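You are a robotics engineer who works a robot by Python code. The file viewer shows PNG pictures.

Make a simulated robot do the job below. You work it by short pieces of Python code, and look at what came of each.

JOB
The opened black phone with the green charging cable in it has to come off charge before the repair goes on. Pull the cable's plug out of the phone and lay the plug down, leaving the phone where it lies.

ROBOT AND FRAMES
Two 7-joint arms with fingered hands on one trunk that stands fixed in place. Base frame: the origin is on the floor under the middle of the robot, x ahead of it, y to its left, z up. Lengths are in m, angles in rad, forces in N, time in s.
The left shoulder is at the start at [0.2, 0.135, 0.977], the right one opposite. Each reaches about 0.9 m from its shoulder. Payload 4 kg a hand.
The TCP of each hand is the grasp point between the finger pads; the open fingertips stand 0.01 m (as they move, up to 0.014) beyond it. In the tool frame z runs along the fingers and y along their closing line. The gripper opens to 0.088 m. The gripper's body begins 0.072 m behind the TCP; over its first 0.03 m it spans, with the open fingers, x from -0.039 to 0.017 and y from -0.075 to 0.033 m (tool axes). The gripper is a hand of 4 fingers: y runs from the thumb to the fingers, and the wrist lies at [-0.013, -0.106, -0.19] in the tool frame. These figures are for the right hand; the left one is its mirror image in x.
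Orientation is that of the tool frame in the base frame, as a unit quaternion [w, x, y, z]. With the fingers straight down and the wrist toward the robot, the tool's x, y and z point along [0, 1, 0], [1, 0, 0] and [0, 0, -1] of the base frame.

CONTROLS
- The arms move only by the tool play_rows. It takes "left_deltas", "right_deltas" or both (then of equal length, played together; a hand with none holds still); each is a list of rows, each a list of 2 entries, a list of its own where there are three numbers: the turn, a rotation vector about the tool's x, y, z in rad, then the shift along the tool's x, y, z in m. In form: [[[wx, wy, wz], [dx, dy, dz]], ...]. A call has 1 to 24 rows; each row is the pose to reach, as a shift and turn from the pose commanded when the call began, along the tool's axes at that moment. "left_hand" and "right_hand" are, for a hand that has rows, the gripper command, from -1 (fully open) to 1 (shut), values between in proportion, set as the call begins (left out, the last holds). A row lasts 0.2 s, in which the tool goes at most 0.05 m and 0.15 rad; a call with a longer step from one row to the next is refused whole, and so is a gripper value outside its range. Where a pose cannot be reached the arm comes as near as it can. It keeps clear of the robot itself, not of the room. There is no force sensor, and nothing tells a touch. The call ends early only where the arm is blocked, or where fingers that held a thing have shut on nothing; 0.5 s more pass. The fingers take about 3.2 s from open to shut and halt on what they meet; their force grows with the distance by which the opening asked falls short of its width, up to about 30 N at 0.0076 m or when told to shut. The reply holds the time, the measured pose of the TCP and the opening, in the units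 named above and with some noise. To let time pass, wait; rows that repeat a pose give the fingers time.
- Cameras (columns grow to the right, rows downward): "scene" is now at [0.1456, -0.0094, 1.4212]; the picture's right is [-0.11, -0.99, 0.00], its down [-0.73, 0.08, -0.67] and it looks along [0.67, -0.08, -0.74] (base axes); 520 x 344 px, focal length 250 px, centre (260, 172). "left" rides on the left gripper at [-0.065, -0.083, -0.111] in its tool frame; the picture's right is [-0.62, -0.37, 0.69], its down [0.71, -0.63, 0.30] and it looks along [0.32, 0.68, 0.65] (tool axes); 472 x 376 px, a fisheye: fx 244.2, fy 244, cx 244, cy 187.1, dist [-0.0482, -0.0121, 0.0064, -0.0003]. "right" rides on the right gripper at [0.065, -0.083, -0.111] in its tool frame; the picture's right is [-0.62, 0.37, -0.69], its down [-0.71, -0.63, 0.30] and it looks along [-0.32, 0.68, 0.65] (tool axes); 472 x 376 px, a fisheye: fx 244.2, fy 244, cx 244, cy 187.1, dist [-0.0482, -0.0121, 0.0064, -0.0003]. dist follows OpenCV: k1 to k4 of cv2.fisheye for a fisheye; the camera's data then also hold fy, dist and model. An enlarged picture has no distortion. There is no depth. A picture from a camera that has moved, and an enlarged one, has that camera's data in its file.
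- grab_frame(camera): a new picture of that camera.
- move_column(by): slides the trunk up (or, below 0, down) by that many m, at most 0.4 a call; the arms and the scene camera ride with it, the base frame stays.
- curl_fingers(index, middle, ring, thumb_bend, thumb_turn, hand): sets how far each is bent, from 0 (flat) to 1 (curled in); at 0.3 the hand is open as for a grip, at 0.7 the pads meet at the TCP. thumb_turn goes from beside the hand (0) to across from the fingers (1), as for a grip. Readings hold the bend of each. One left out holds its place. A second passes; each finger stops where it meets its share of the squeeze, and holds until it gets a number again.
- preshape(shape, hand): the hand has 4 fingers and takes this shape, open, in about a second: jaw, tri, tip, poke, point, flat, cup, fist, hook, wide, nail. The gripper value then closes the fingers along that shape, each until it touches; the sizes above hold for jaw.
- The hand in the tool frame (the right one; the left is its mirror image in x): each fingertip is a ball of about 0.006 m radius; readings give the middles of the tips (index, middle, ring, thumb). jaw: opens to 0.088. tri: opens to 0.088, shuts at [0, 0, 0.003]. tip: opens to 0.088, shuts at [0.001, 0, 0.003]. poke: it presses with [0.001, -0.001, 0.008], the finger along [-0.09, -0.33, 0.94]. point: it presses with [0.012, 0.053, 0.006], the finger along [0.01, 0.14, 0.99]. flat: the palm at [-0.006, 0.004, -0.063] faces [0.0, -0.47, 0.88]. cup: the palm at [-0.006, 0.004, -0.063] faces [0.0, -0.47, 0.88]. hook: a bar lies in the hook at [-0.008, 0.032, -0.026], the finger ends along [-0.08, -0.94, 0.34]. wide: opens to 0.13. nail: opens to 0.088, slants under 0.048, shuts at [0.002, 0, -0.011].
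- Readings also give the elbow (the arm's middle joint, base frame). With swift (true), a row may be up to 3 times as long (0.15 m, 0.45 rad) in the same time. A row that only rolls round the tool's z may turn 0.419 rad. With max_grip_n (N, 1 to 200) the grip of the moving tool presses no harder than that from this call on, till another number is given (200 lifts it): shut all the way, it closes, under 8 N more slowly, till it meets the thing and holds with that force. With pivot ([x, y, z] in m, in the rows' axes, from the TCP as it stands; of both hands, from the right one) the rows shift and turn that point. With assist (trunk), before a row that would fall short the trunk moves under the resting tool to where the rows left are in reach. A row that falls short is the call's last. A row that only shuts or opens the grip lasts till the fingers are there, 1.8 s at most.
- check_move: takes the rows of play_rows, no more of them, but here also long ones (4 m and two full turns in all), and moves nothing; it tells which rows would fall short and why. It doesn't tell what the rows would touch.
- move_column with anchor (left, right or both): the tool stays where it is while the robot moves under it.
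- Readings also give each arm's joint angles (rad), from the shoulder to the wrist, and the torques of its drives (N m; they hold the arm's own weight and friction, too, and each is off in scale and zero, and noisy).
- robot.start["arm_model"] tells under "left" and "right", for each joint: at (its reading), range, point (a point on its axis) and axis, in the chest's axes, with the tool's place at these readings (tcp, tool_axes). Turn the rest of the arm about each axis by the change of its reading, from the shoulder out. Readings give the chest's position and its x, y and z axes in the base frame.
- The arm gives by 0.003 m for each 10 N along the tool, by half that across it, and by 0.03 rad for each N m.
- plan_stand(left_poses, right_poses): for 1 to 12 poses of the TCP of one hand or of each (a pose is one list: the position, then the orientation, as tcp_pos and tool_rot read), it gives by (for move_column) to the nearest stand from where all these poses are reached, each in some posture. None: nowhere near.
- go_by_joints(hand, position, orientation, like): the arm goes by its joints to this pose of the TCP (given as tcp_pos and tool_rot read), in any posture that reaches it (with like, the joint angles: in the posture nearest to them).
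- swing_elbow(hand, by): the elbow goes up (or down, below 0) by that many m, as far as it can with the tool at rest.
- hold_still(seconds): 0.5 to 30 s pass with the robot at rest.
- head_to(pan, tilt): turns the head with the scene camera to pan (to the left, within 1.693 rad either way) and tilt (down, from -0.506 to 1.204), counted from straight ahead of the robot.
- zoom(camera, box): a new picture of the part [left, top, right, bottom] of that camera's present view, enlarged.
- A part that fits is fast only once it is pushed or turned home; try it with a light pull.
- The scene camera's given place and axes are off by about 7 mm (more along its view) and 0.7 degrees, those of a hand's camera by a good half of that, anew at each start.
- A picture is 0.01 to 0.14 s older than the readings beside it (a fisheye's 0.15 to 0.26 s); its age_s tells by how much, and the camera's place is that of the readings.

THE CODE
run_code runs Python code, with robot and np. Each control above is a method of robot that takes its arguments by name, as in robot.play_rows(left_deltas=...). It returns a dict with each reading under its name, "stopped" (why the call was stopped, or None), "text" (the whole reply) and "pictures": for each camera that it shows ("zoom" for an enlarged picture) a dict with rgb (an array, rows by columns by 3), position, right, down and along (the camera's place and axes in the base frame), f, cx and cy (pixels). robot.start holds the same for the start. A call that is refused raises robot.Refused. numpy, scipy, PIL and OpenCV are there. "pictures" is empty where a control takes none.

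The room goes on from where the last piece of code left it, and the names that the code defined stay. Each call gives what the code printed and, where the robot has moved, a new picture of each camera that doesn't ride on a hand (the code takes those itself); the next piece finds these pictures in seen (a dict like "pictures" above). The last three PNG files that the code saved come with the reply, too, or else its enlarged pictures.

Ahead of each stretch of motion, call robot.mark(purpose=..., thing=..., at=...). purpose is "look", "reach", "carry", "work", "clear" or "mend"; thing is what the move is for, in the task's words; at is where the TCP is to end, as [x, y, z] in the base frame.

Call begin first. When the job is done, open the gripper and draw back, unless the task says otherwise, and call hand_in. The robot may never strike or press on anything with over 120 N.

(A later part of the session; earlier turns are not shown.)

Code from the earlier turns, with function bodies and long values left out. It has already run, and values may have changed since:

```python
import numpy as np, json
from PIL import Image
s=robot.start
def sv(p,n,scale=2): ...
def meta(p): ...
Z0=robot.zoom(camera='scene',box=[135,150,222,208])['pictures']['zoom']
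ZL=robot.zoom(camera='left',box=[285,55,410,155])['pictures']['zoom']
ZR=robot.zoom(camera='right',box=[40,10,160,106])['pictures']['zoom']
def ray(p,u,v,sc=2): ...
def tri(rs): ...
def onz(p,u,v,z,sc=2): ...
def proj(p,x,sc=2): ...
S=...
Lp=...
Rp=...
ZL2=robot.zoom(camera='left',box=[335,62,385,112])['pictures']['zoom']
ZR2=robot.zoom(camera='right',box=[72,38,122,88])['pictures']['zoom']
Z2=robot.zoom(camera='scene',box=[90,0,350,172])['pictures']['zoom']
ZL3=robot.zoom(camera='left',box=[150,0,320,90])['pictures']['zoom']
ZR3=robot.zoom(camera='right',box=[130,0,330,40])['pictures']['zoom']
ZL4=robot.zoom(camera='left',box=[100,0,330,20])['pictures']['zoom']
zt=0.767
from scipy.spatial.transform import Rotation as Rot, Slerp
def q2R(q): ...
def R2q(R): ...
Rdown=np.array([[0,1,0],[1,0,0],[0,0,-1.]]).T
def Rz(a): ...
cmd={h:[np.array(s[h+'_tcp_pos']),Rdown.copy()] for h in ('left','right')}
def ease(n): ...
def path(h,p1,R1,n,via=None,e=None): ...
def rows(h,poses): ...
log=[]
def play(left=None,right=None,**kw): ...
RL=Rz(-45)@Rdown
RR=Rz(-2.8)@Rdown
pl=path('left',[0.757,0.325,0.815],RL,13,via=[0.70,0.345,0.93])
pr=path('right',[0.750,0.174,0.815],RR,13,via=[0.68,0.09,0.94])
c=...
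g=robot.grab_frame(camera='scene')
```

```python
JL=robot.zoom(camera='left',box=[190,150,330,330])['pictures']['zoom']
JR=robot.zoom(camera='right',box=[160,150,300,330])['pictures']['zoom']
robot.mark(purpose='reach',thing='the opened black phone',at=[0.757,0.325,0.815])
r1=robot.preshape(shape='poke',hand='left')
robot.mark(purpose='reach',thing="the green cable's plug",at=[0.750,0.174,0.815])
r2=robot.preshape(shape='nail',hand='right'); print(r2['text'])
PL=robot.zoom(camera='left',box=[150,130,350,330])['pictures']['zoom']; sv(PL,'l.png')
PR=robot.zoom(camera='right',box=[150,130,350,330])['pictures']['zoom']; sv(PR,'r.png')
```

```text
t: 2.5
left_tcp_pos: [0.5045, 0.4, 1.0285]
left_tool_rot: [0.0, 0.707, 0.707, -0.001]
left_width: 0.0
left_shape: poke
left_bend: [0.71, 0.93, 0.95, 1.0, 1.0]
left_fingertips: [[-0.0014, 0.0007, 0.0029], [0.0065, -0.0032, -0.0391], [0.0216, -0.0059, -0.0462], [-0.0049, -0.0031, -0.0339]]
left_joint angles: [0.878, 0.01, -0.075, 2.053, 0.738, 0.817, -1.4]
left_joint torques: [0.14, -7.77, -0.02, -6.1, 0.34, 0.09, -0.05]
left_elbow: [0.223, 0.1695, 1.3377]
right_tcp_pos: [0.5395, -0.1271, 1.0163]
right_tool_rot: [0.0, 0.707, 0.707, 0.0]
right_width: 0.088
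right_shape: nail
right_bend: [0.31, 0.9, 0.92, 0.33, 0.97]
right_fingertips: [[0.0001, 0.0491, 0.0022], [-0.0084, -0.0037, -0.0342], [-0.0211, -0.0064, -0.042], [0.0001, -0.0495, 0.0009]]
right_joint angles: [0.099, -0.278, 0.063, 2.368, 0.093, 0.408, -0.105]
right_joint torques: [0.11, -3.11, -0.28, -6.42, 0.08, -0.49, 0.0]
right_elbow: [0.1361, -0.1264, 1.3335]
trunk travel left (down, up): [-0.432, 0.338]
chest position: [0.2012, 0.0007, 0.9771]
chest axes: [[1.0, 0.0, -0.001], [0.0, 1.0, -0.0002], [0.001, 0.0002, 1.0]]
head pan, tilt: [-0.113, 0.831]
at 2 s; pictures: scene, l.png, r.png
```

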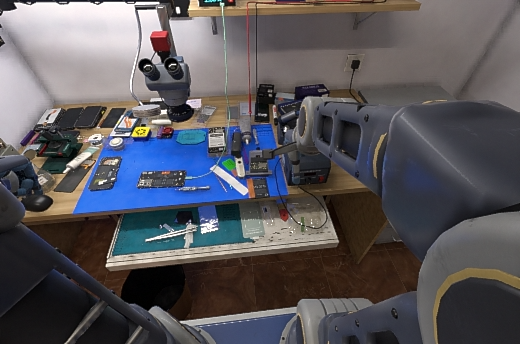

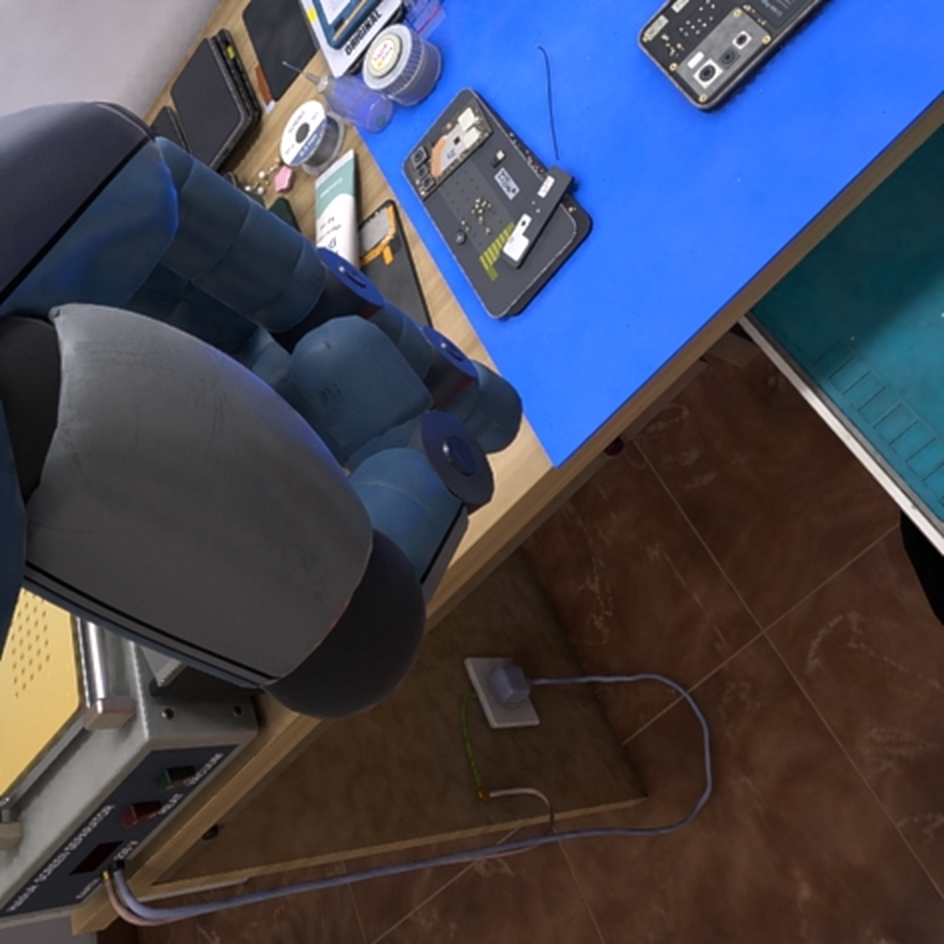

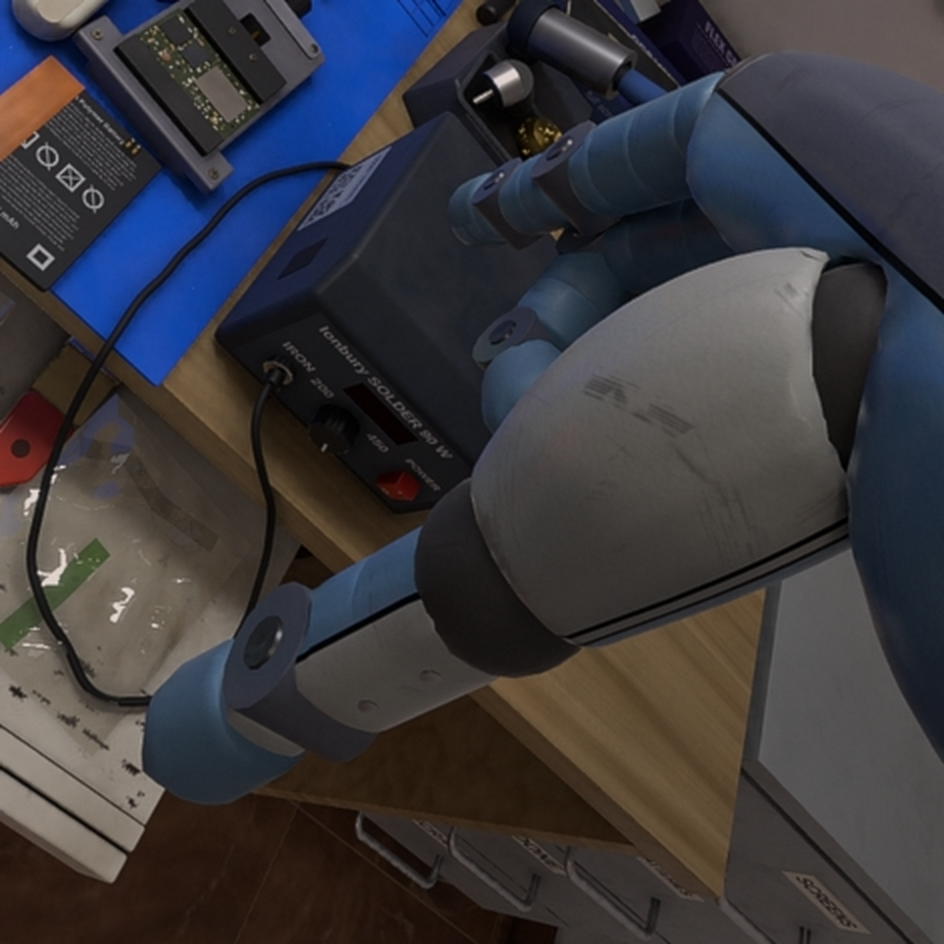

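```python
pl=path('left',[0.758,0.324,0.808],RL,14,via=[0.72,0.340,0.93])
pr=path('right',[0.752,0.175,0.795],RR,14,via=[0.70,0.11,0.94])
for P in (pl,pr): print(max(np.linalg.norm(P[i+1][0]-P[i][0]) for i in range(len(P)-1)))
n=16
pl=path('left',[0.758,0.324,0.808],RL,n,via=[0.72,0.340,0.93])
pr=path('right',[0.752,0.175,0.795],RR,n,via=[0.70,0.11,0.94])
robot.mark(purpose='reach',thing="the green cable's plug (right hand) and the phone (left hand)",at=[0.752,0.175,0.795])
r3=play(left=pl,right=pr,right_hand=0.45)
L1=robot.grab_frame(camera='left')['pictures']['left']; sv(L1,'l.png'); print(meta(L1))
R1=robot.grab_frame(camera='right')['pictures']['right']; sv(R1,'r.png'); print(meta(R1))
Z1=robot.zoom(camera='scene',box=[100,120,260,226])['pictures']['zoom']; sv(Z1,'z.png'); print(meta(Z1))
```

```text
0.041004882210026836
0.050653083632842356
t: 6.8
left_tcp_pos: [0.7576, 0.3233, 0.807]
left_tool_rot: [0.002, 0.923, 0.385, 0.0]
left_width: 0.0
left_shape: poke
left_bend: [0.71, 0.93, 0.95, 1.0, 1.0]
left_fingertips: [[-0.0024, -0.0002, 0.0032], [0.0065, -0.0032, -0.0391], [0.0216, -0.0059, -0.0462], [-0.0048, -0.0021, -0.0345]]
left_joint angles: [0.634, 0.864, 0.201, 1.449, 0.703, 0.777, -1.792]
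left_joint torques: [-0.32, -19.64, 1.61, -5.09, 0.41, 0.19, 0.0]
left_elbow: [0.4428, 0.3054, 1.1852]
right_tcp_pos: [0.7516, 0.1747, 0.7961]
right_tool_rot: [0.0, 0.724, 0.69, -0.001]
right_width: 0.0245
right_shape: nail
right_bend: [0.7, 0.93, 0.95, 0.5, 1.0]
right_fingertips: [[0.0019, 0.0178, -0.0112], [-0.0085, -0.0035, -0.0385], [-0.0215, -0.006, -0.0455], [0.0022, -0.0194, -0.0106]]
right_joint angles: [-0.302, 0.878, 0.456, 1.555, -1.428, 0.67, 1.716]
right_joint torques: [0.27, -19.56, 2.62, -4.93, -0.26, 0.08, 0.0]
right_elbow: [0.4784, -0.0332, 1.1841]
left joints allow a turn about the tool's z of: [1.396, -1.222]
right joints allow a turn about the tool's z of: [1.571, -2.443]
trunk travel left (down, up): [-0.432, 0.338]
chest position: [0.2017, 0.0009, 0.975]
chest axes: [[1.0, 0.0, -0.0017], [0.0, 1.0, -0.0005], [0.0017, 0.0005, 1.0]]
head pan, tilt: [-0.113, 0.831]
stopped: None
cmd [0.758 0.324 0.808] [0.752 0.175 0.795]
{'position': array([0.6523, 0.3366, 0.9196]), 'right': array([-0.6961, -0.1854, -0.6936]), 'down': array([ 0.0547,  0.9496, -0.3087]), 'along': array([ 0.7159, -0.2528, -0.6508]), 'f': 244.2, 'cx': 244.0, 'cy': 187.1, 'fy': 244.0, 'dist': array([-0.0482, -0.0121,  0.0064, -0.0003]), 'model': 'fisheye', 'age_s': 0.168}
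{'position': array([0.6708, 0.2457, 0.9079]), 'right': array([ 0.3397, -0.6361,  0.6928]), 'down': array([-0.6634, -0.6842, -0.303 ]), 'along': array([ 0.6667, -0.3567, -0.6545]), 'f': 244.2, 'cx': 244.0, 'cy': 187.1, 'fy': 244.0, 'dist': array([-0.0482, -0.0121,  0.0064, -0.0003]), 'model': 'fisheye', 'age_s': 0.182}
{'position': array([ 0.1466, -0.0089,  1.4202]), 'right': array([-0.114 , -0.9935,  0.0007]), 'down': array([-0.7352,  0.0839, -0.6726]), 'along': array([ 0.6682, -0.0772, -0.74  ]), 'f': 809.8, 'cx': 519.6, 'cy': 168.8, 'age_s': 0.115}
at 7 s; pictures: scene, l.png, r.png, z.png
```

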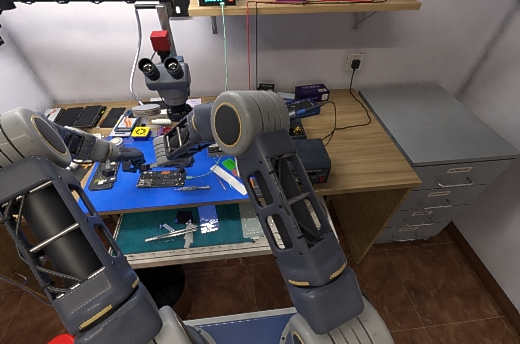

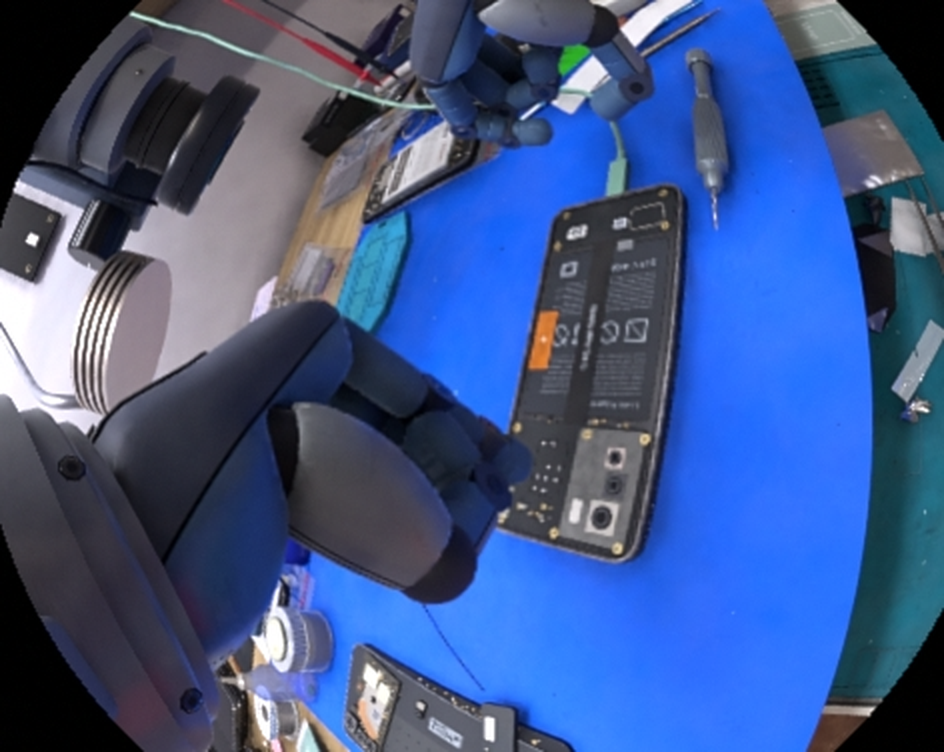

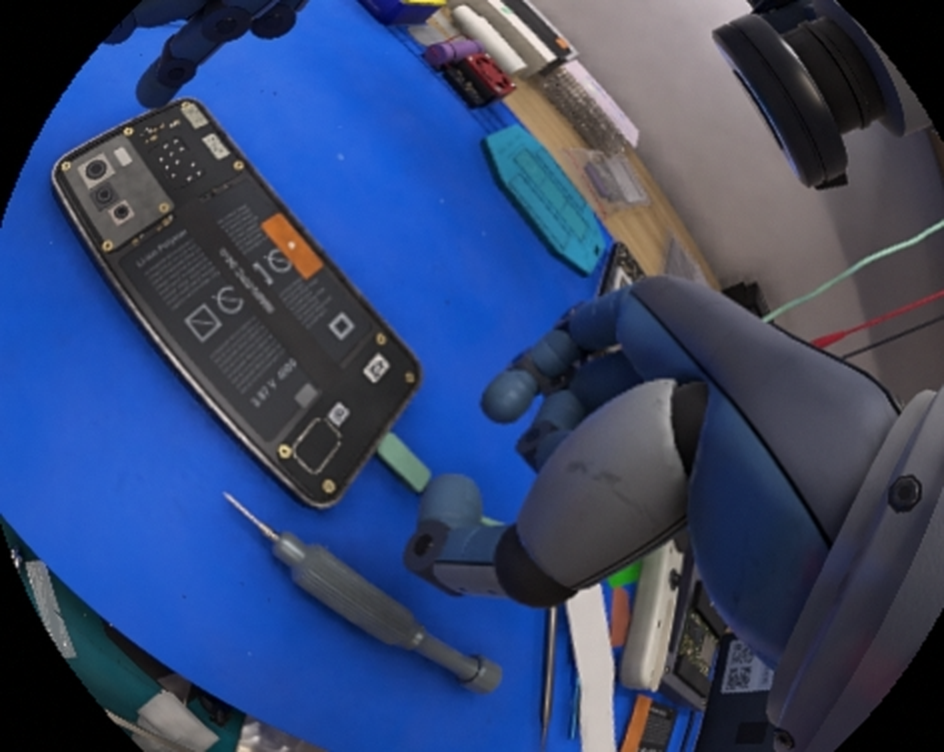

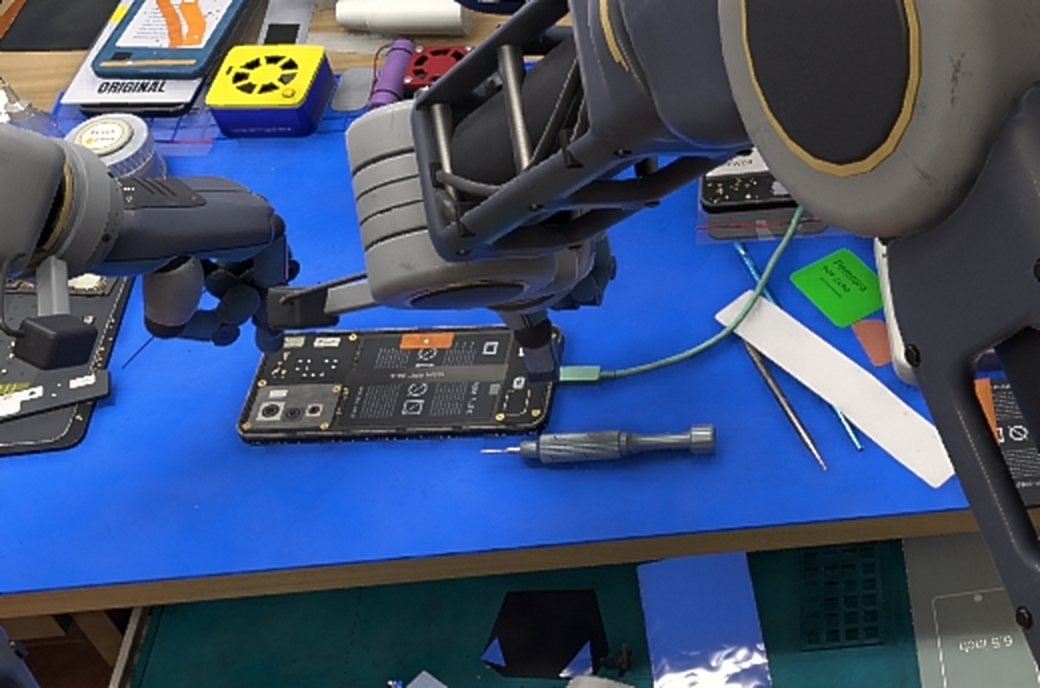

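```python
AL=robot.zoom(camera='left',box=[235,15,365,135])['pictures']['zoom']; sv(AL,'l.png'); print(meta(AL))
AR=robot.zoom(camera='right',box=[125,150,285,300])['pictures']['zoom']; sv(AR,'r.png'); print(meta(AR))
```

```text
{'position': array([0.6523, 0.3366, 0.9196]), 'right': array([-0.6961, -0.1854, -0.6936]), 'down': array([ 0.0547,  0.9496, -0.3087]), 'along': array([ 0.7159, -0.2528, -0.6508]), 'f': 577.6, 'cx': 39.2, 'cy': 597.3, 'age_s': 0.168}
{'position': array([0.6708, 0.2457, 0.9079]), 'right': array([ 0.3397, -0.6361,  0.6928]), 'down': array([-0.6634, -0.6842, -0.303 ]), 'along': array([ 0.6667, -0.3567, -0.6545]), 'f': 602.5, 'cx': 360.0, 'cy': 115.9, 'age_s': 0.182}
at 7 s; pictures: l.png, r.png
```

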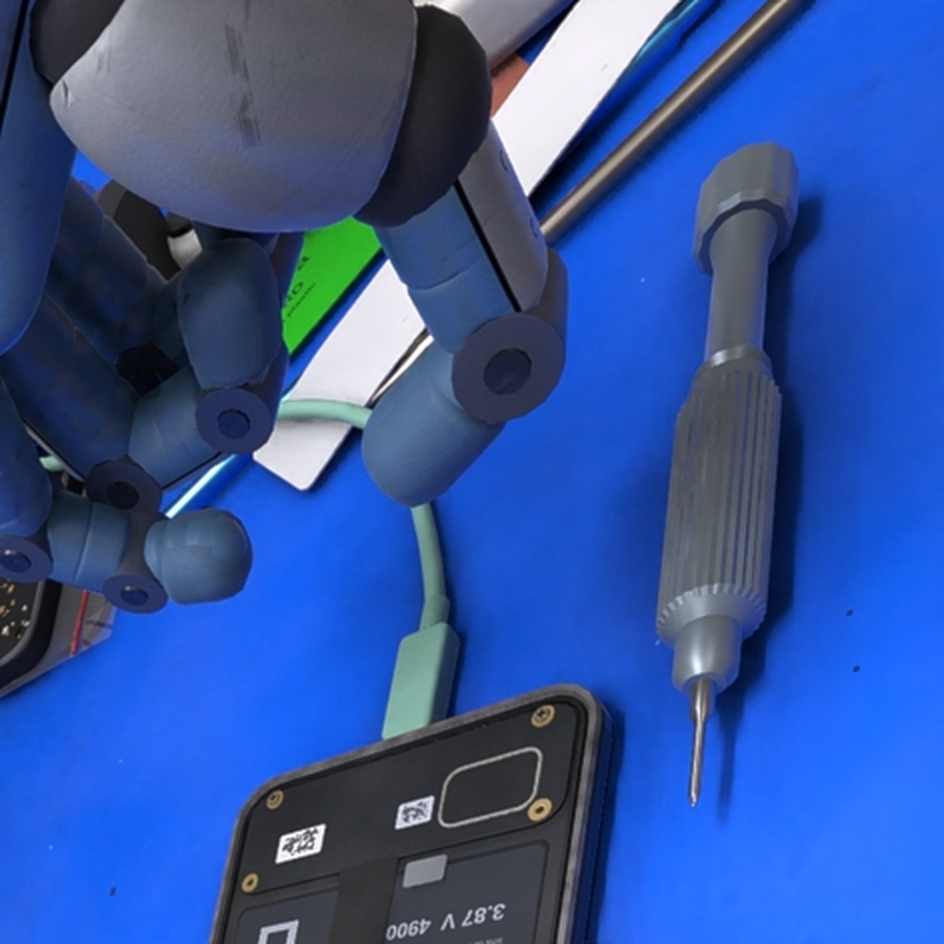

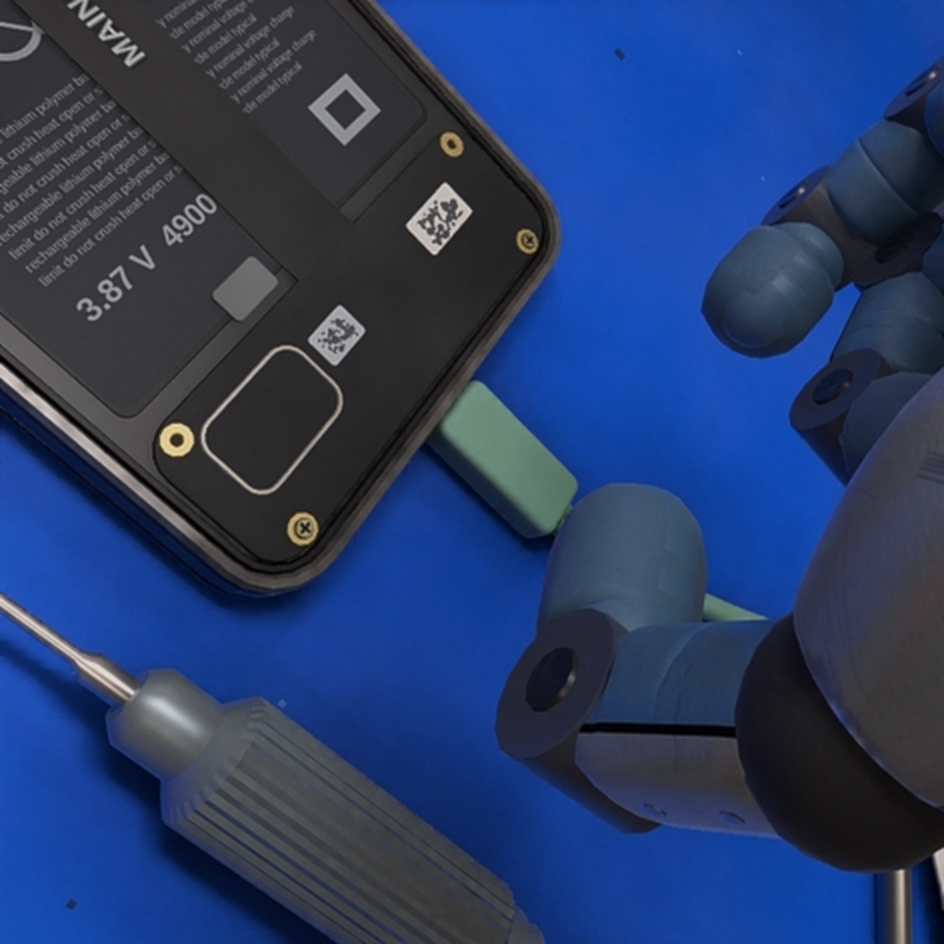

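```python
BL=robot.zoom(camera='left',box=[215,155,350,290])['pictures']['zoom']; sv(BL,'l.png'); print(meta(BL))
BR=robot.zoom(camera='right',box=[45,45,130,125])['pictures']['zoom']; sv(BR,'r.png'); print(meta(BR))
```

```text
{'position': array([0.6523, 0.3366, 0.9196]), 'right': array([-0.6961, -0.1854, -0.6936]), 'down': array([ 0.0547,  0.9496, -0.3087]), 'along': array([ 0.7159, -0.2528, -0.6508]), 'f': 739.5, 'cx': 95.1, 'cy': 105.8, 'age_s': 0.168}
{'position': array([0.6708, 0.2457, 0.9079]), 'right': array([ 0.3397, -0.6361,  0.6928]), 'down': array([-0.6634, -0.6842, -0.303 ]), 'along': array([ 0.6667, -0.3567, -0.6545]), 'f': 496.1, 'cx': 732.7, 'cy': 568.8, 'age_s': 0.182}
at 7 s; pictures: l.png, r.png
```

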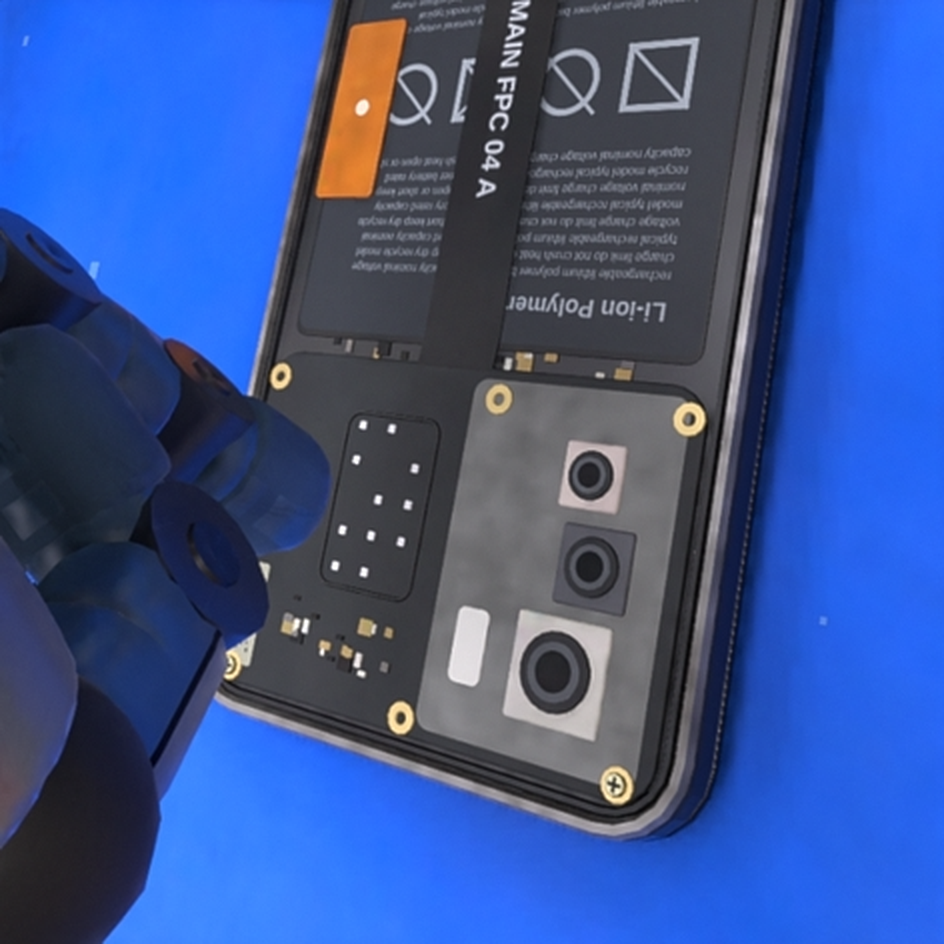

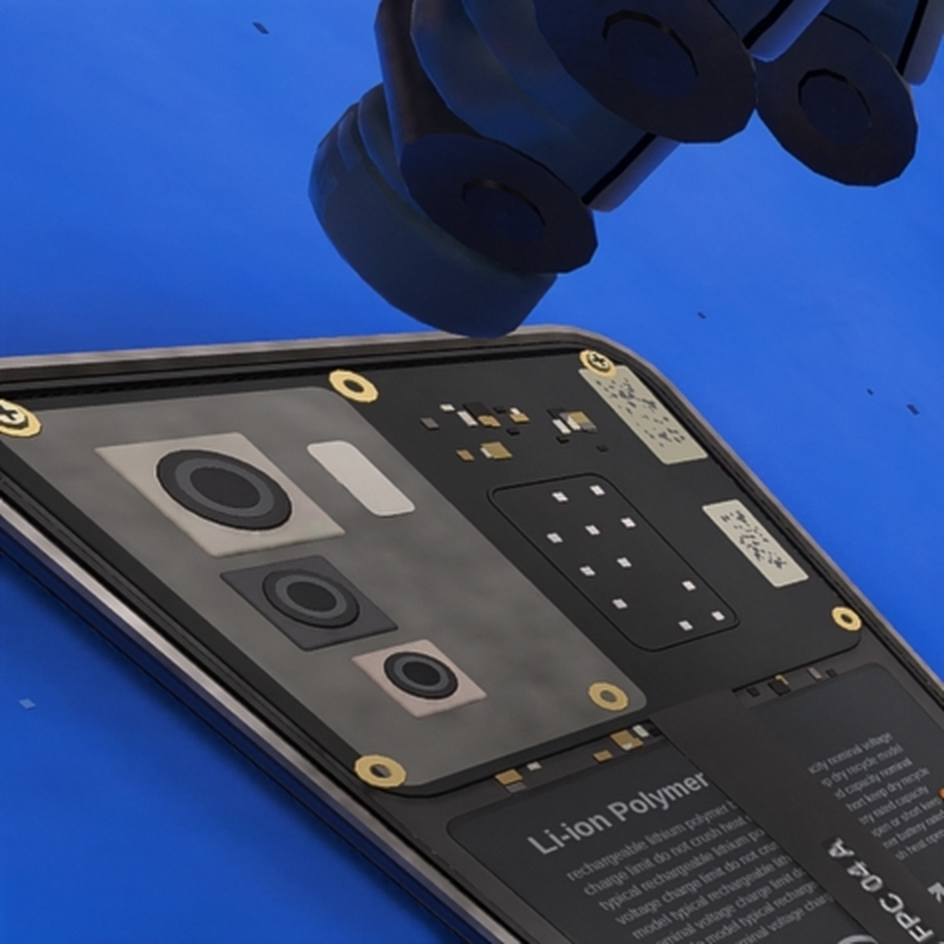

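```python
from scipy.optimize import least_squares
obs=[]
def add(cam,pose,p,d,sig=1.5):
    for k,uv in d.items(): obs.append((cam,pose,p,k,np.array(uv,float),sig))
add('S','S0',Z0,S); add('L','L0',ZL,Lp); add('R','R0',ZR,Rp,2)
add('L','L0',ZL2,dict(A=(391,666),B=(161,542),H=(303,768),I=(68,629),m1=(650,761),m2=(599,822),m3=(780,792),dt=(376,864),m5=(105,300)),2)
add('R','R0',ZR2,dict(A=(378,485),B=(653,465),H=(283,392),I=(591,381),dot=(374,142),m1=(162,572),m2=(101,519),m3=(56,606),dt=(106,362),m4=(830,448)),2)
add('L','L1',AL,dict(A=(543,715),B=(274,799),H=(540,809),I=(250,882),m1=(850,613),m2=(856,669),dt=(693,804),m4=(113,891)))
add('R','R1',AR,dict(A=(303,528),B=(527,241),H=(176,439),I=(451,144),m1=(71,905),m4=(620,54)))
add('L','L1',BL,dict(C=(616,785),D=(400,717),E=(281,376),F=(498,399),G=(689,419),dot=(362,107),m6=(823,621)))
add('R','R1',BR,dict(D=(353,386),E=(846,618),F=(608,696),G=(381,771),m6=(27,704)),3)
add('S','S0',Z2,dict(sc=(338,413)));add('L','L0',ZL3,dict(sc=(604,286)));add('R','R0',ZR3,dict(sc=(293,134)))
def tipw(r,h,i): return np.array(r[h+'_tcp_pos'])+q2R(r[h+'_tool_rot'])@np.array(r[h+'_fingertips'][i])
known={'ri':tipw(r3,'right',0),'rt':tipw(r3,'right',3),'li':tipw(r3,'left',0),'ri0':tipw(r2,'right',0),'rt0':tipw(r2,'right',3)}
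for k,p,n in [('ri',AR,'AR'),('rt',AR,'AR'),('ri',AL,'AL'),('rt',AL,'AL'),('li',BL,'BL'),('li',BR,'BR'),('ri0',PR,'PR'),('rt0',PR,'PR')]: print(k,n,known[k],proj(p,known[k]))
add('R','R1',AR,dict(ri=(755,303),rt=(630,550)),10); add('L','L1',AL,dict(ri=(208,555),rt=(415,452)),10); add('L','L1',BL,dict(li=(265,487)),10); add('R','R1',BR,dict(li=(450,255)),20)
def corr(p,c,q=np.zeros(6)):
    Rm=np.array([p['right'],p['down'],p['along']]).T
    c=c+q
    R2=Rm@Rot.from_rotvec(c[3:]).as_matrix()
    o=dict(p); o['position']=p['position']+Rm@c[:3]; o['right'],o['down'],o['along']=R2.T
    return o
def BA(obs,use_known=True):
    ob=[o for o in obs if use_known or o[3] not in known]
    cams=['S','L','R']; poses=sorted({o[1] for o in ob})
    pts=sorted({o[3] for o in ob if o[3] not in known and len({x[1] for x in ob if x[3]==o[3]})>1})
    ob=[o for o in ob if o[3] in pts or o[3] in known]
    X0=[tri([ray(o[2],*o[4]) for o in ob if o[3]==k])[0] for k in pts]
    x0=np.concatenate([np.zeros(18+6*len(poses)),np.ravel(X0)])
    def un(x):
        C={c:x[6*i:6*i+6] for i,c in enumerate(cams)}; Q={c:x[18+6*i:24+6*i] for i,c in enumerate(poses)}
        P=dict(zip(pts,x[18+6*len(poses):].reshape(-1,3))); P.update(known); return C,Q,P
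    def f(x):
        C,Q,P=un(x); r=[]
        for cam,pose,p,k,uv,sig in ob: r+=list((proj(corr(p,C[cam],Q[pose]),P[k])-uv)/sig)
        for c in cams:
            k=1 if c=='S' else .55; r+=list(C[c][:3]/(0.006*k))+list(C[c][3:]/(0.01*k))
        for q in Q.values(): r+=list(q[:3]/0.0004)+list(q[3:]/0.0012)
        return np.array(r)
    so=least_squares(f,x0,x_scale=0.001); C,Q,P=un(so.x)
    cov=np.linalg.inv(so.jac.T@so.jac); sd=np.sqrt(np.diag(cov))[18+6*len(poses):].reshape(-1,3)
    print('cost',so.cost,len(so.fun)); print(C)
    for k,sdd in zip(pts,sd): print(k,P[k],sdd)
    for i,o in enumerate(ob):
        if o[3] in known or np.abs(so.fun[2*i:2*i+2]).max()>2: print(o[1],o[3],so.fun[2*i:2*i+2]*o[5])
    return C,Q,P
BA(obs,False)
C,Q,P=BA(obs)
```

```text
ri AR [0.7695 0.1758 0.8073] [783.8622 330.873 ]
rt AR [0.7323 0.1778 0.8067] [664.7635 564.1381]
ri AL [0.7695 0.1758 0.8073] [231.2707 542.0659]
rt AL [0.7323 0.1778 0.8067] [429.9426 440.6908]
li BL [0.7558 0.3217 0.8038] [296.8448 474.963 ]
li BR [0.7558 0.3217 0.8038] [534.7132 356.9172]
ri0 PR [ 0.5886 -0.127   1.0141] [494.4616 236.6881]
rt0 PR [ 0.49   -0.127   1.0154] [254.1412 705.3356]
cost 9.668161484981677 202
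{'S': array([-0.0024, -0.0033,  0.0004,  0.0125, -0.0022, -0.0069]), 'L': array([-0.0005,  0.0003, -0.0009, -0.0004, -0.0034,  0.0042]), 'R': array([ 0.0035,  0.0002,  0.0058,  0.0043, -0.0018,  0.0001])}
A [0.7328 0.197  0.7641] [0.0013 0.0013 0.0023]
B [0.7888 0.1937 0.7642] [0.0013 0.0014 0.0024]
C [0.7393 0.3475 0.7641] [0.0015 0.0014 0.0025]
D [0.7694 0.3458 0.764 ] [0.0014 0.0015 0.0024]
E [0.7991 0.3032 0.7639] [0.0015 0.0015 0.0024]
F [0.7611 0.3053 0.764 ] [0.0014 0.0014 0.0024]
G [0.7351 0.3067 0.7638] [0.0014 0.0014 0.0024]
H [0.7319 0.2155 0.7641] [0.0013 0.0013 0.0023]
I [0.7917 0.2121 0.7642] [0.0014 0.0014 0.0024]
dot [0.7916 0.2621 0.7644] [0.0014 0.0014 0.0024]
dt [0.7081 0.223  0.7643] [0.0013 0.0013 0.0023]
m1 [0.6903 0.1921 0.757 ] [0.0013 0.0013 0.0023]
m2 [0.6894 0.2024 0.7569] [0.0013 0.0013 0.0023]
m3 [0.6709 0.1892 0.757 ] [0.0013 0.0013 0.0023]
m4 [0.8403 0.1969 0.7577] [0.0014 0.0014 0.0024]
m6 [0.7213 0.3266 0.7568] [0.0014 0.0014 0.0024]
sc [0.8706 0.186  0.9928] [0.002  0.0016 0.0024]
cost 15.39963772781696 214
{'S': array([-0.0012, -0.0024,  0.0011,  0.0102, -0.0011, -0.0058]), 'L': array([ 0.0023, -0.0016, -0.0006, -0.0022, -0.0016,  0.0059]), 'R': array([ 0.0032,  0.0034,  0.0067,  0.0027, -0.0036,  0.0007])}
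A [0.7307 0.1947 0.7624] [0.0007 0.0006 0.0009]
B [0.7865 0.1915 0.7623] [0.0007 0.0006 0.0009]
C [0.7372 0.345  0.7625] [0.0009 0.0006 0.0012]
D [0.7673 0.3433 0.7623] [0.0008 0.0006 0.0011]
E [0.797  0.3008 0.7621] [0.0009 0.0006 0.0011]
F [0.759  0.3029 0.7624] [0.0008 0.0006 0.001 ]
G [0.733  0.3043 0.7622] [0.0007 0.0006 0.001 ]
H [0.7297 0.2133 0.7624] [0.0007 0.0006 0.0009]
I [0.7895 0.2098 0.7623] [0.0007 0.0006 0.0009]
dot [0.7894 0.2597 0.7626] [0.0008 0.0006 0.001 ]
dt [0.706  0.2208 0.7627] [0.0007 0.0006 0.0009]
m1 [0.6882 0.19   0.7553] [0.0006 0.0006 0.0009]
m2 [0.6873 0.2002 0.7553] [0.0007 0.0006 0.0009]
m3 [0.6688 0.187  0.7554] [0.0007 0.0006 0.001 ]
m4 [0.8381 0.1946 0.7557] [0.0008 0.0006 0.001 ]
m6 [0.7192 0.3242 0.7552] [0.0007 0.0006 0.0011]
sc [0.8689 0.1836 0.9903] [0.0014 0.0009 0.001 ]
R1 ri [10.0622  6.8172]
R1 rt [4.8289 1.0984]
L1 ri [ 6.9896 -3.3919]
L1 rt [-4.3974 -0.9915]
L1 li [12.1819  2.7006]
R1 li [-10.9441  12.7172]
at 7 s; pictures: none, as the robot has not moved
```

```python
from PIL import ImageDraw
cAL=corr(AL,C['L'],Q['L1']); cAR=corr(AR,C['R'],Q['R1']); cZL2=corr(ZL2,C['L'],Q['L0']); cZR2=corr(ZR2,C['R'],Q['R0'])
print('yaw AC',np.degrees(np.arctan2(-(P['C']-P['A'])[0],(P['C']-P['A'])[1])),'AB',np.degrees(np.arctan2((P['B']-P['A'])[1],(P['B']-P['A'])[0])))
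cBL=corr(BL,C['L'],Q['L1'])
a=onz(cAL,592,760,0.7623); b=onz(cBL,700,680,0.7623); print(a,b,np.degrees(np.arctan2(-(b-a)[0],(b-a)[1])))
a=onz(cAR,340,550,0.7623); b=onz(cAR,545,275,0.7623); print(a,b,np.degrees(np.arctan2((b-a)[1],(b-a)[0])))
def box(c,yaw,dim):
    return [np.array(c)+Rz(yaw)@(np.array([i,j,k])*np.array(dim)/2) for i in(-1,1) for j in(-1,1) for k in(-1,1)]
def over(p,B,half=110,pts=()):
    im=Image.fromarray(p['rgb']); c=proj(p,np.mean(B,0),1); h=half/2; k=470/(2*h)
    im=im.transform((470,470),Image.EXTENT,(c[0]-h,c[1]-h,c[0]+h,c[1]+h),Image.BICUBIC); d=ImageDraw.Draw(im)
    uv=[(proj(p,x,1)-c+h)*k for x in B]
    for i in range(8):
        for j in range(i):
            if bin(i^j).count('1')==1: d.line([*uv[i],*uv[j]],fill='red')
    return im
B=box([0.7575,0.1748,0.7587],-2.7,[0.0112,0.023,0.0056])
W=Image.new('RGB',(940,940))
for i,p in enumerate([cAL,cAR,cZL2,cZR2]): W.paste(over(p,B),(470*(i%2),470*(i//2)))
W.save('o.png')
```

```text
yaw AC -2.48190415324485 AB -3.341962644107359
[0.7217 0.2069 0.7623] [0.7289 0.3326 0.7623] -3.2525107502670196
[0.7314 0.1892 0.7623] [0.7842 0.186  0.7623] -3.482998215436718
at 7 s; pictures: o.png
```

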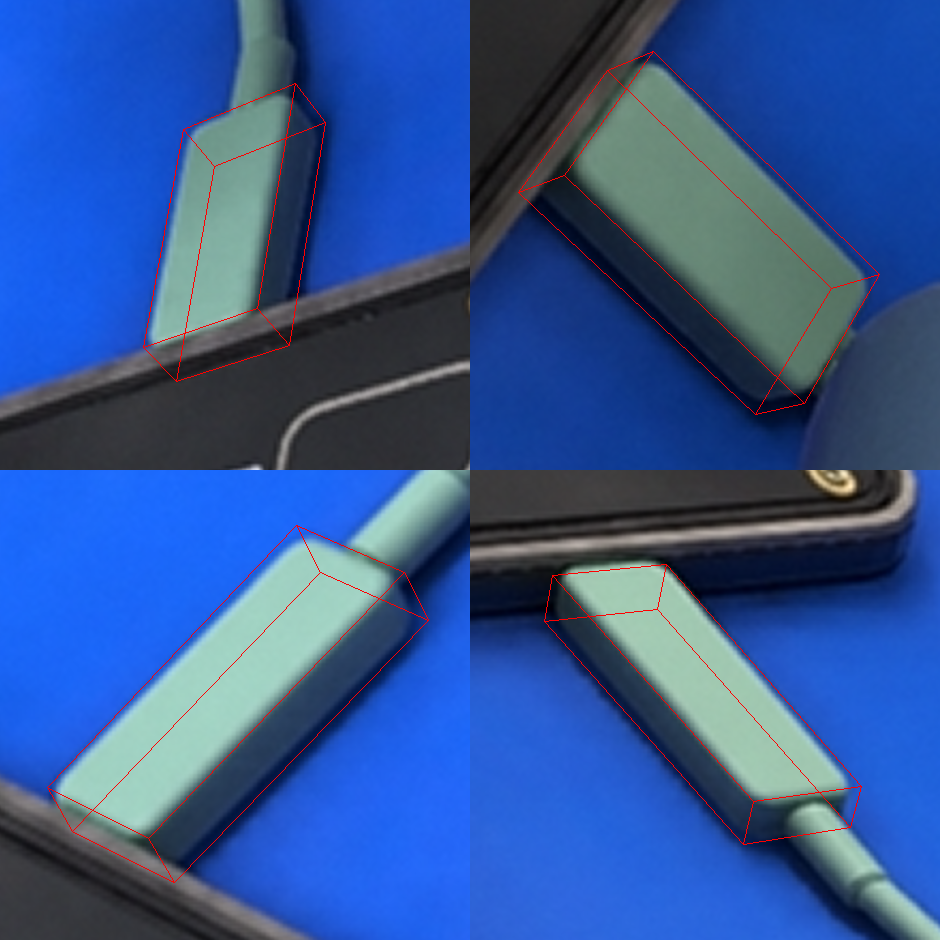

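```python
RR=Rz(-3.3)@Rdown
n=8
pl=path('left',[0.767,0.3205,0.7688],RL,n,via=[0.767,0.3205,0.792])
pr=path('right',[0.7582,0.1727,0.7500],RR,n,via=[0.7582,0.1727,0.780])
robot.mark(purpose='reach',thing="the green cable's plug (right hand), steadying the phone (left hand)",at=[0.7582,0.1727,0.750])
r4=play(left=pl,right=pr)
def look(tag=''):
    a=robot.zoom(camera='left',box=[215,20,325,130])['pictures']['zoom']; sv(a,'l.png')
    b=robot.zoom(camera='right',box=[175,160,295,290])['pictures']['zoom']; sv(b,'r.png')
    c=robot.zoom(camera='right',box=[45,25,130,105])['pictures']['zoom']; sv(c,'r2.png')
    return a,b,c
V4=look()
```

```text
t: 8.9
left_tcp_pos: [0.7657, 0.3184, 0.7695]
left_tool_rot: [0.002, 0.923, 0.385, 0.0]
left_width: 0.0
left_shape: poke
left_bend: [0.71, 0.93, 0.95, 1.0, 1.0]
left_fingertips: [[-0.0024, -0.0002, 0.0032], [0.0065, -0.0032, -0.0391], [0.0216, -0.0059, -0.0462], [-0.0048, -0.0021, -0.0345]]
left_joint angles: [0.628, 0.948, 0.218, 1.419, 0.71, 0.726, -1.824]
left_joint torques: [0.44, -19.8, 1.56, -5.32, 0.23, 0.39, -0.09]
left_elbow: [0.4581, 0.3124, 1.1571]
right_tcp_pos: [0.7572, 0.1724, 0.752]
right_tool_rot: [0.0, 0.727, 0.687, -0.001]
right_width: 0.0245
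right_shape: nail
right_bend: [0.7, 0.93, 0.95, 0.5, 1.0]
right_fingertips: [[0.0019, 0.0178, -0.0112], [-0.0085, -0.0035, -0.0385], [-0.0215, -0.006, -0.0455], [0.0022, -0.0194, -0.0106]]
right_joint angles: [-0.333, 0.958, 0.396, 1.534, -1.515, 0.628, 1.819]
right_joint torques: [0.09, -20.11, 2.39, -4.82, -0.27, 0.13, 0.01]
right_elbow: [0.494, -0.0184, 1.1539]
left joints allow a turn about the tool's z of: [1.222, -3.665]
right joints allow a turn about the tool's z of: [1.396, -0.698]
trunk travel left (down, up): [-0.432, 0.338]
chest position: [0.2017, 0.0009, 0.975]
chest axes: [[1.0, 0.0, -0.0018], [0.0, 1.0, -0.0005], [0.0018, 0.0005, 1.0]]
head pan, tilt: [-0.113, 0.831]
stopped: None
cmd [0.767  0.3205 0.7688] [0.7582 0.1727 0.75  ]
at 9 s; pictures: scene, l.png, r.png, r2.png
```

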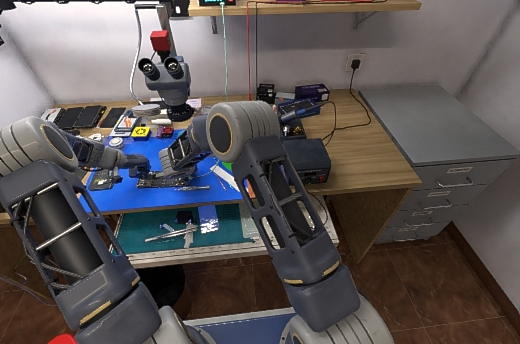

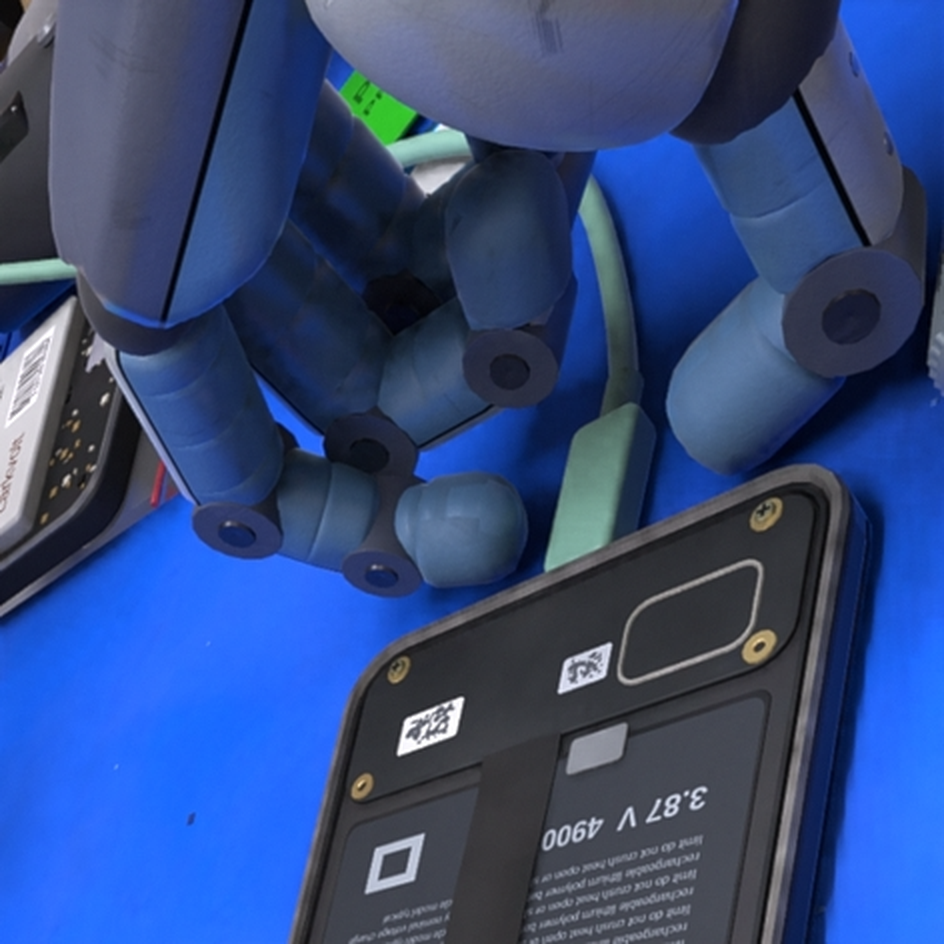

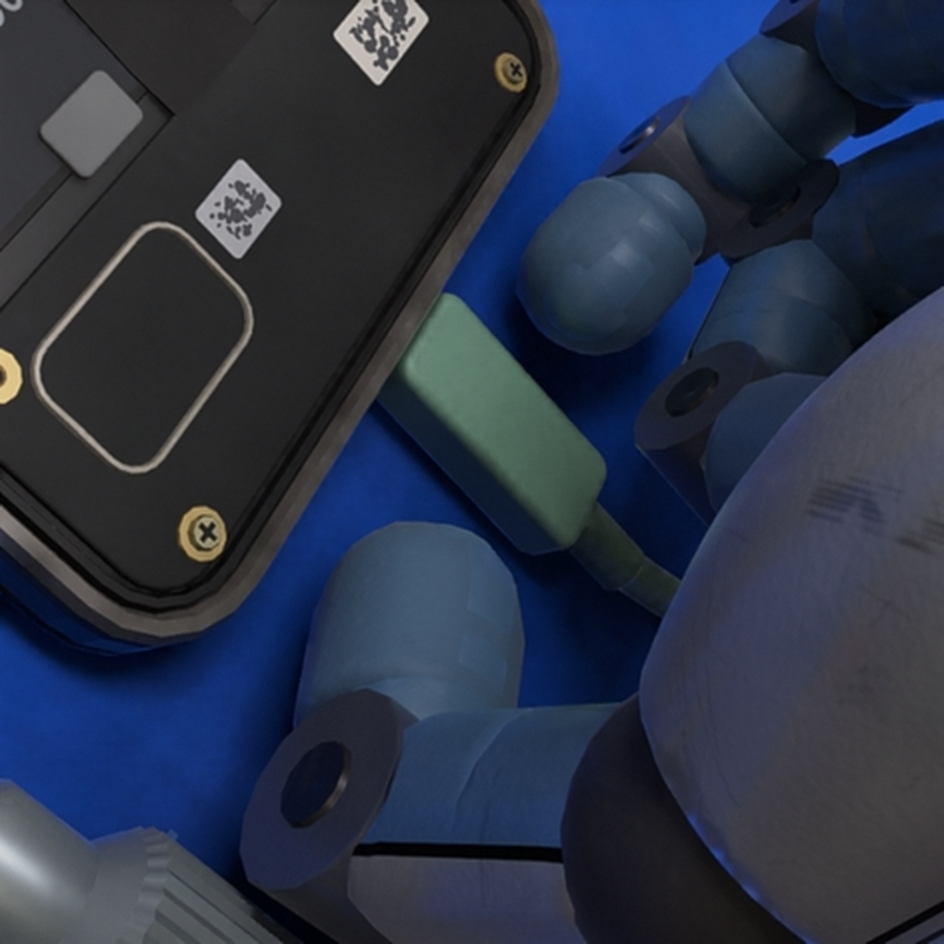

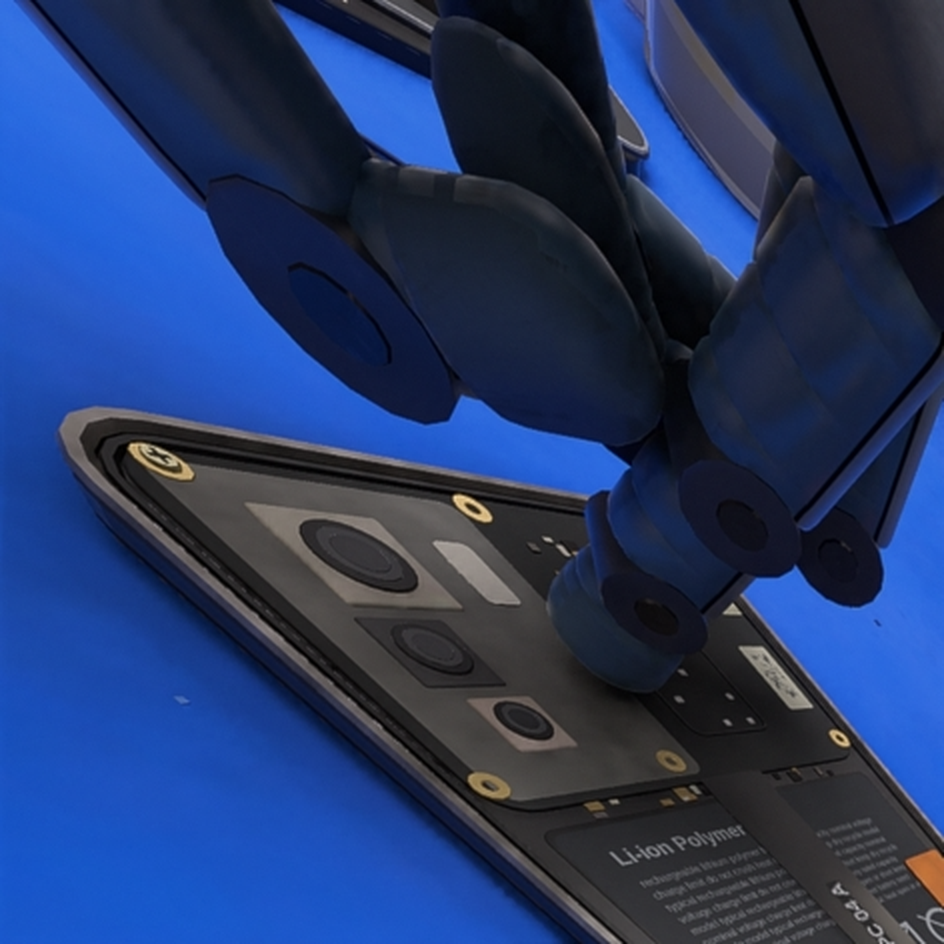

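```python
pl=path('left',[0.767,0.3205,0.7658],RL,3)
pr=path('right',[0.7586,0.1725,0.7482],RR,3)
robot.mark(purpose='reach',thing="the green cable's plug (right hand), steadying the phone (left hand)",at=[0.7586,0.1725,0.7482])
r5=play(left=pl,right=pr)
V5=look()
```

```text
t: 9.7
left_tcp_pos: [0.7667, 0.3201, 0.7675]
left_tool_rot: [0.002, 0.923, 0.385, 0.0]
left_width: 0.0
left_shape: poke
left_bend: [0.71, 0.93, 0.95, 1.0, 1.0]
left_fingertips: [[-0.0018, -0.0014, 0.0018], [0.0065, -0.0032, -0.0391], [0.0216, -0.0059, -0.0462], [-0.0048, -0.0021, -0.0345]]
left_joint angles: [0.628, 0.953, 0.218, 1.414, 0.71, 0.726, -1.824]
left_joint torques: [0.49, -17.66, 0.7, -4.28, -0.07, 0.04, -0.09]
left_elbow: [0.4573, 0.3139, 1.1584]
right_tcp_pos: [0.7567, 0.1716, 0.749]
right_tool_rot: [0.0, 0.727, 0.687, -0.002]
right_width: 0.0245
right_shape: nail
right_bend: [0.7, 0.93, 0.95, 0.5, 1.0]
right_fingertips: [[0.0019, 0.0178, -0.0112], [-0.0085, -0.0035, -0.0385], [-0.0215, -0.006, -0.0455], [0.0022, -0.0194, -0.0106]]
right_joint angles: [-0.335, 0.963, 0.393, 1.532, -1.517, 0.627, 1.822]
right_joint torques: [-0.14, -20.01, 2.09, -4.58, -0.36, 0.06, 0.05]
right_elbow: [0.4934, -0.0197, 1.154]
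left joints allow a turn about the tool's z of: [1.222, -3.665]
right joints allow a turn about the tool's z of: [1.396, -0.698]
trunk travel left (down, up): [-0.432, 0.338]
chest position: [0.2016, 0.0008, 0.9751]
chest axes: [[1.0, 0.0, -0.0017], [0.0, 1.0, -0.0005], [0.0017, 0.0005, 1.0]]
head pan, tilt: [-0.113, 0.831]
stopped: None
cmd [0.767  0.3205 0.7658] [0.7586 0.1725 0.7482]
at 10 s; pictures: scene, l.png, r.png, r2.png
```

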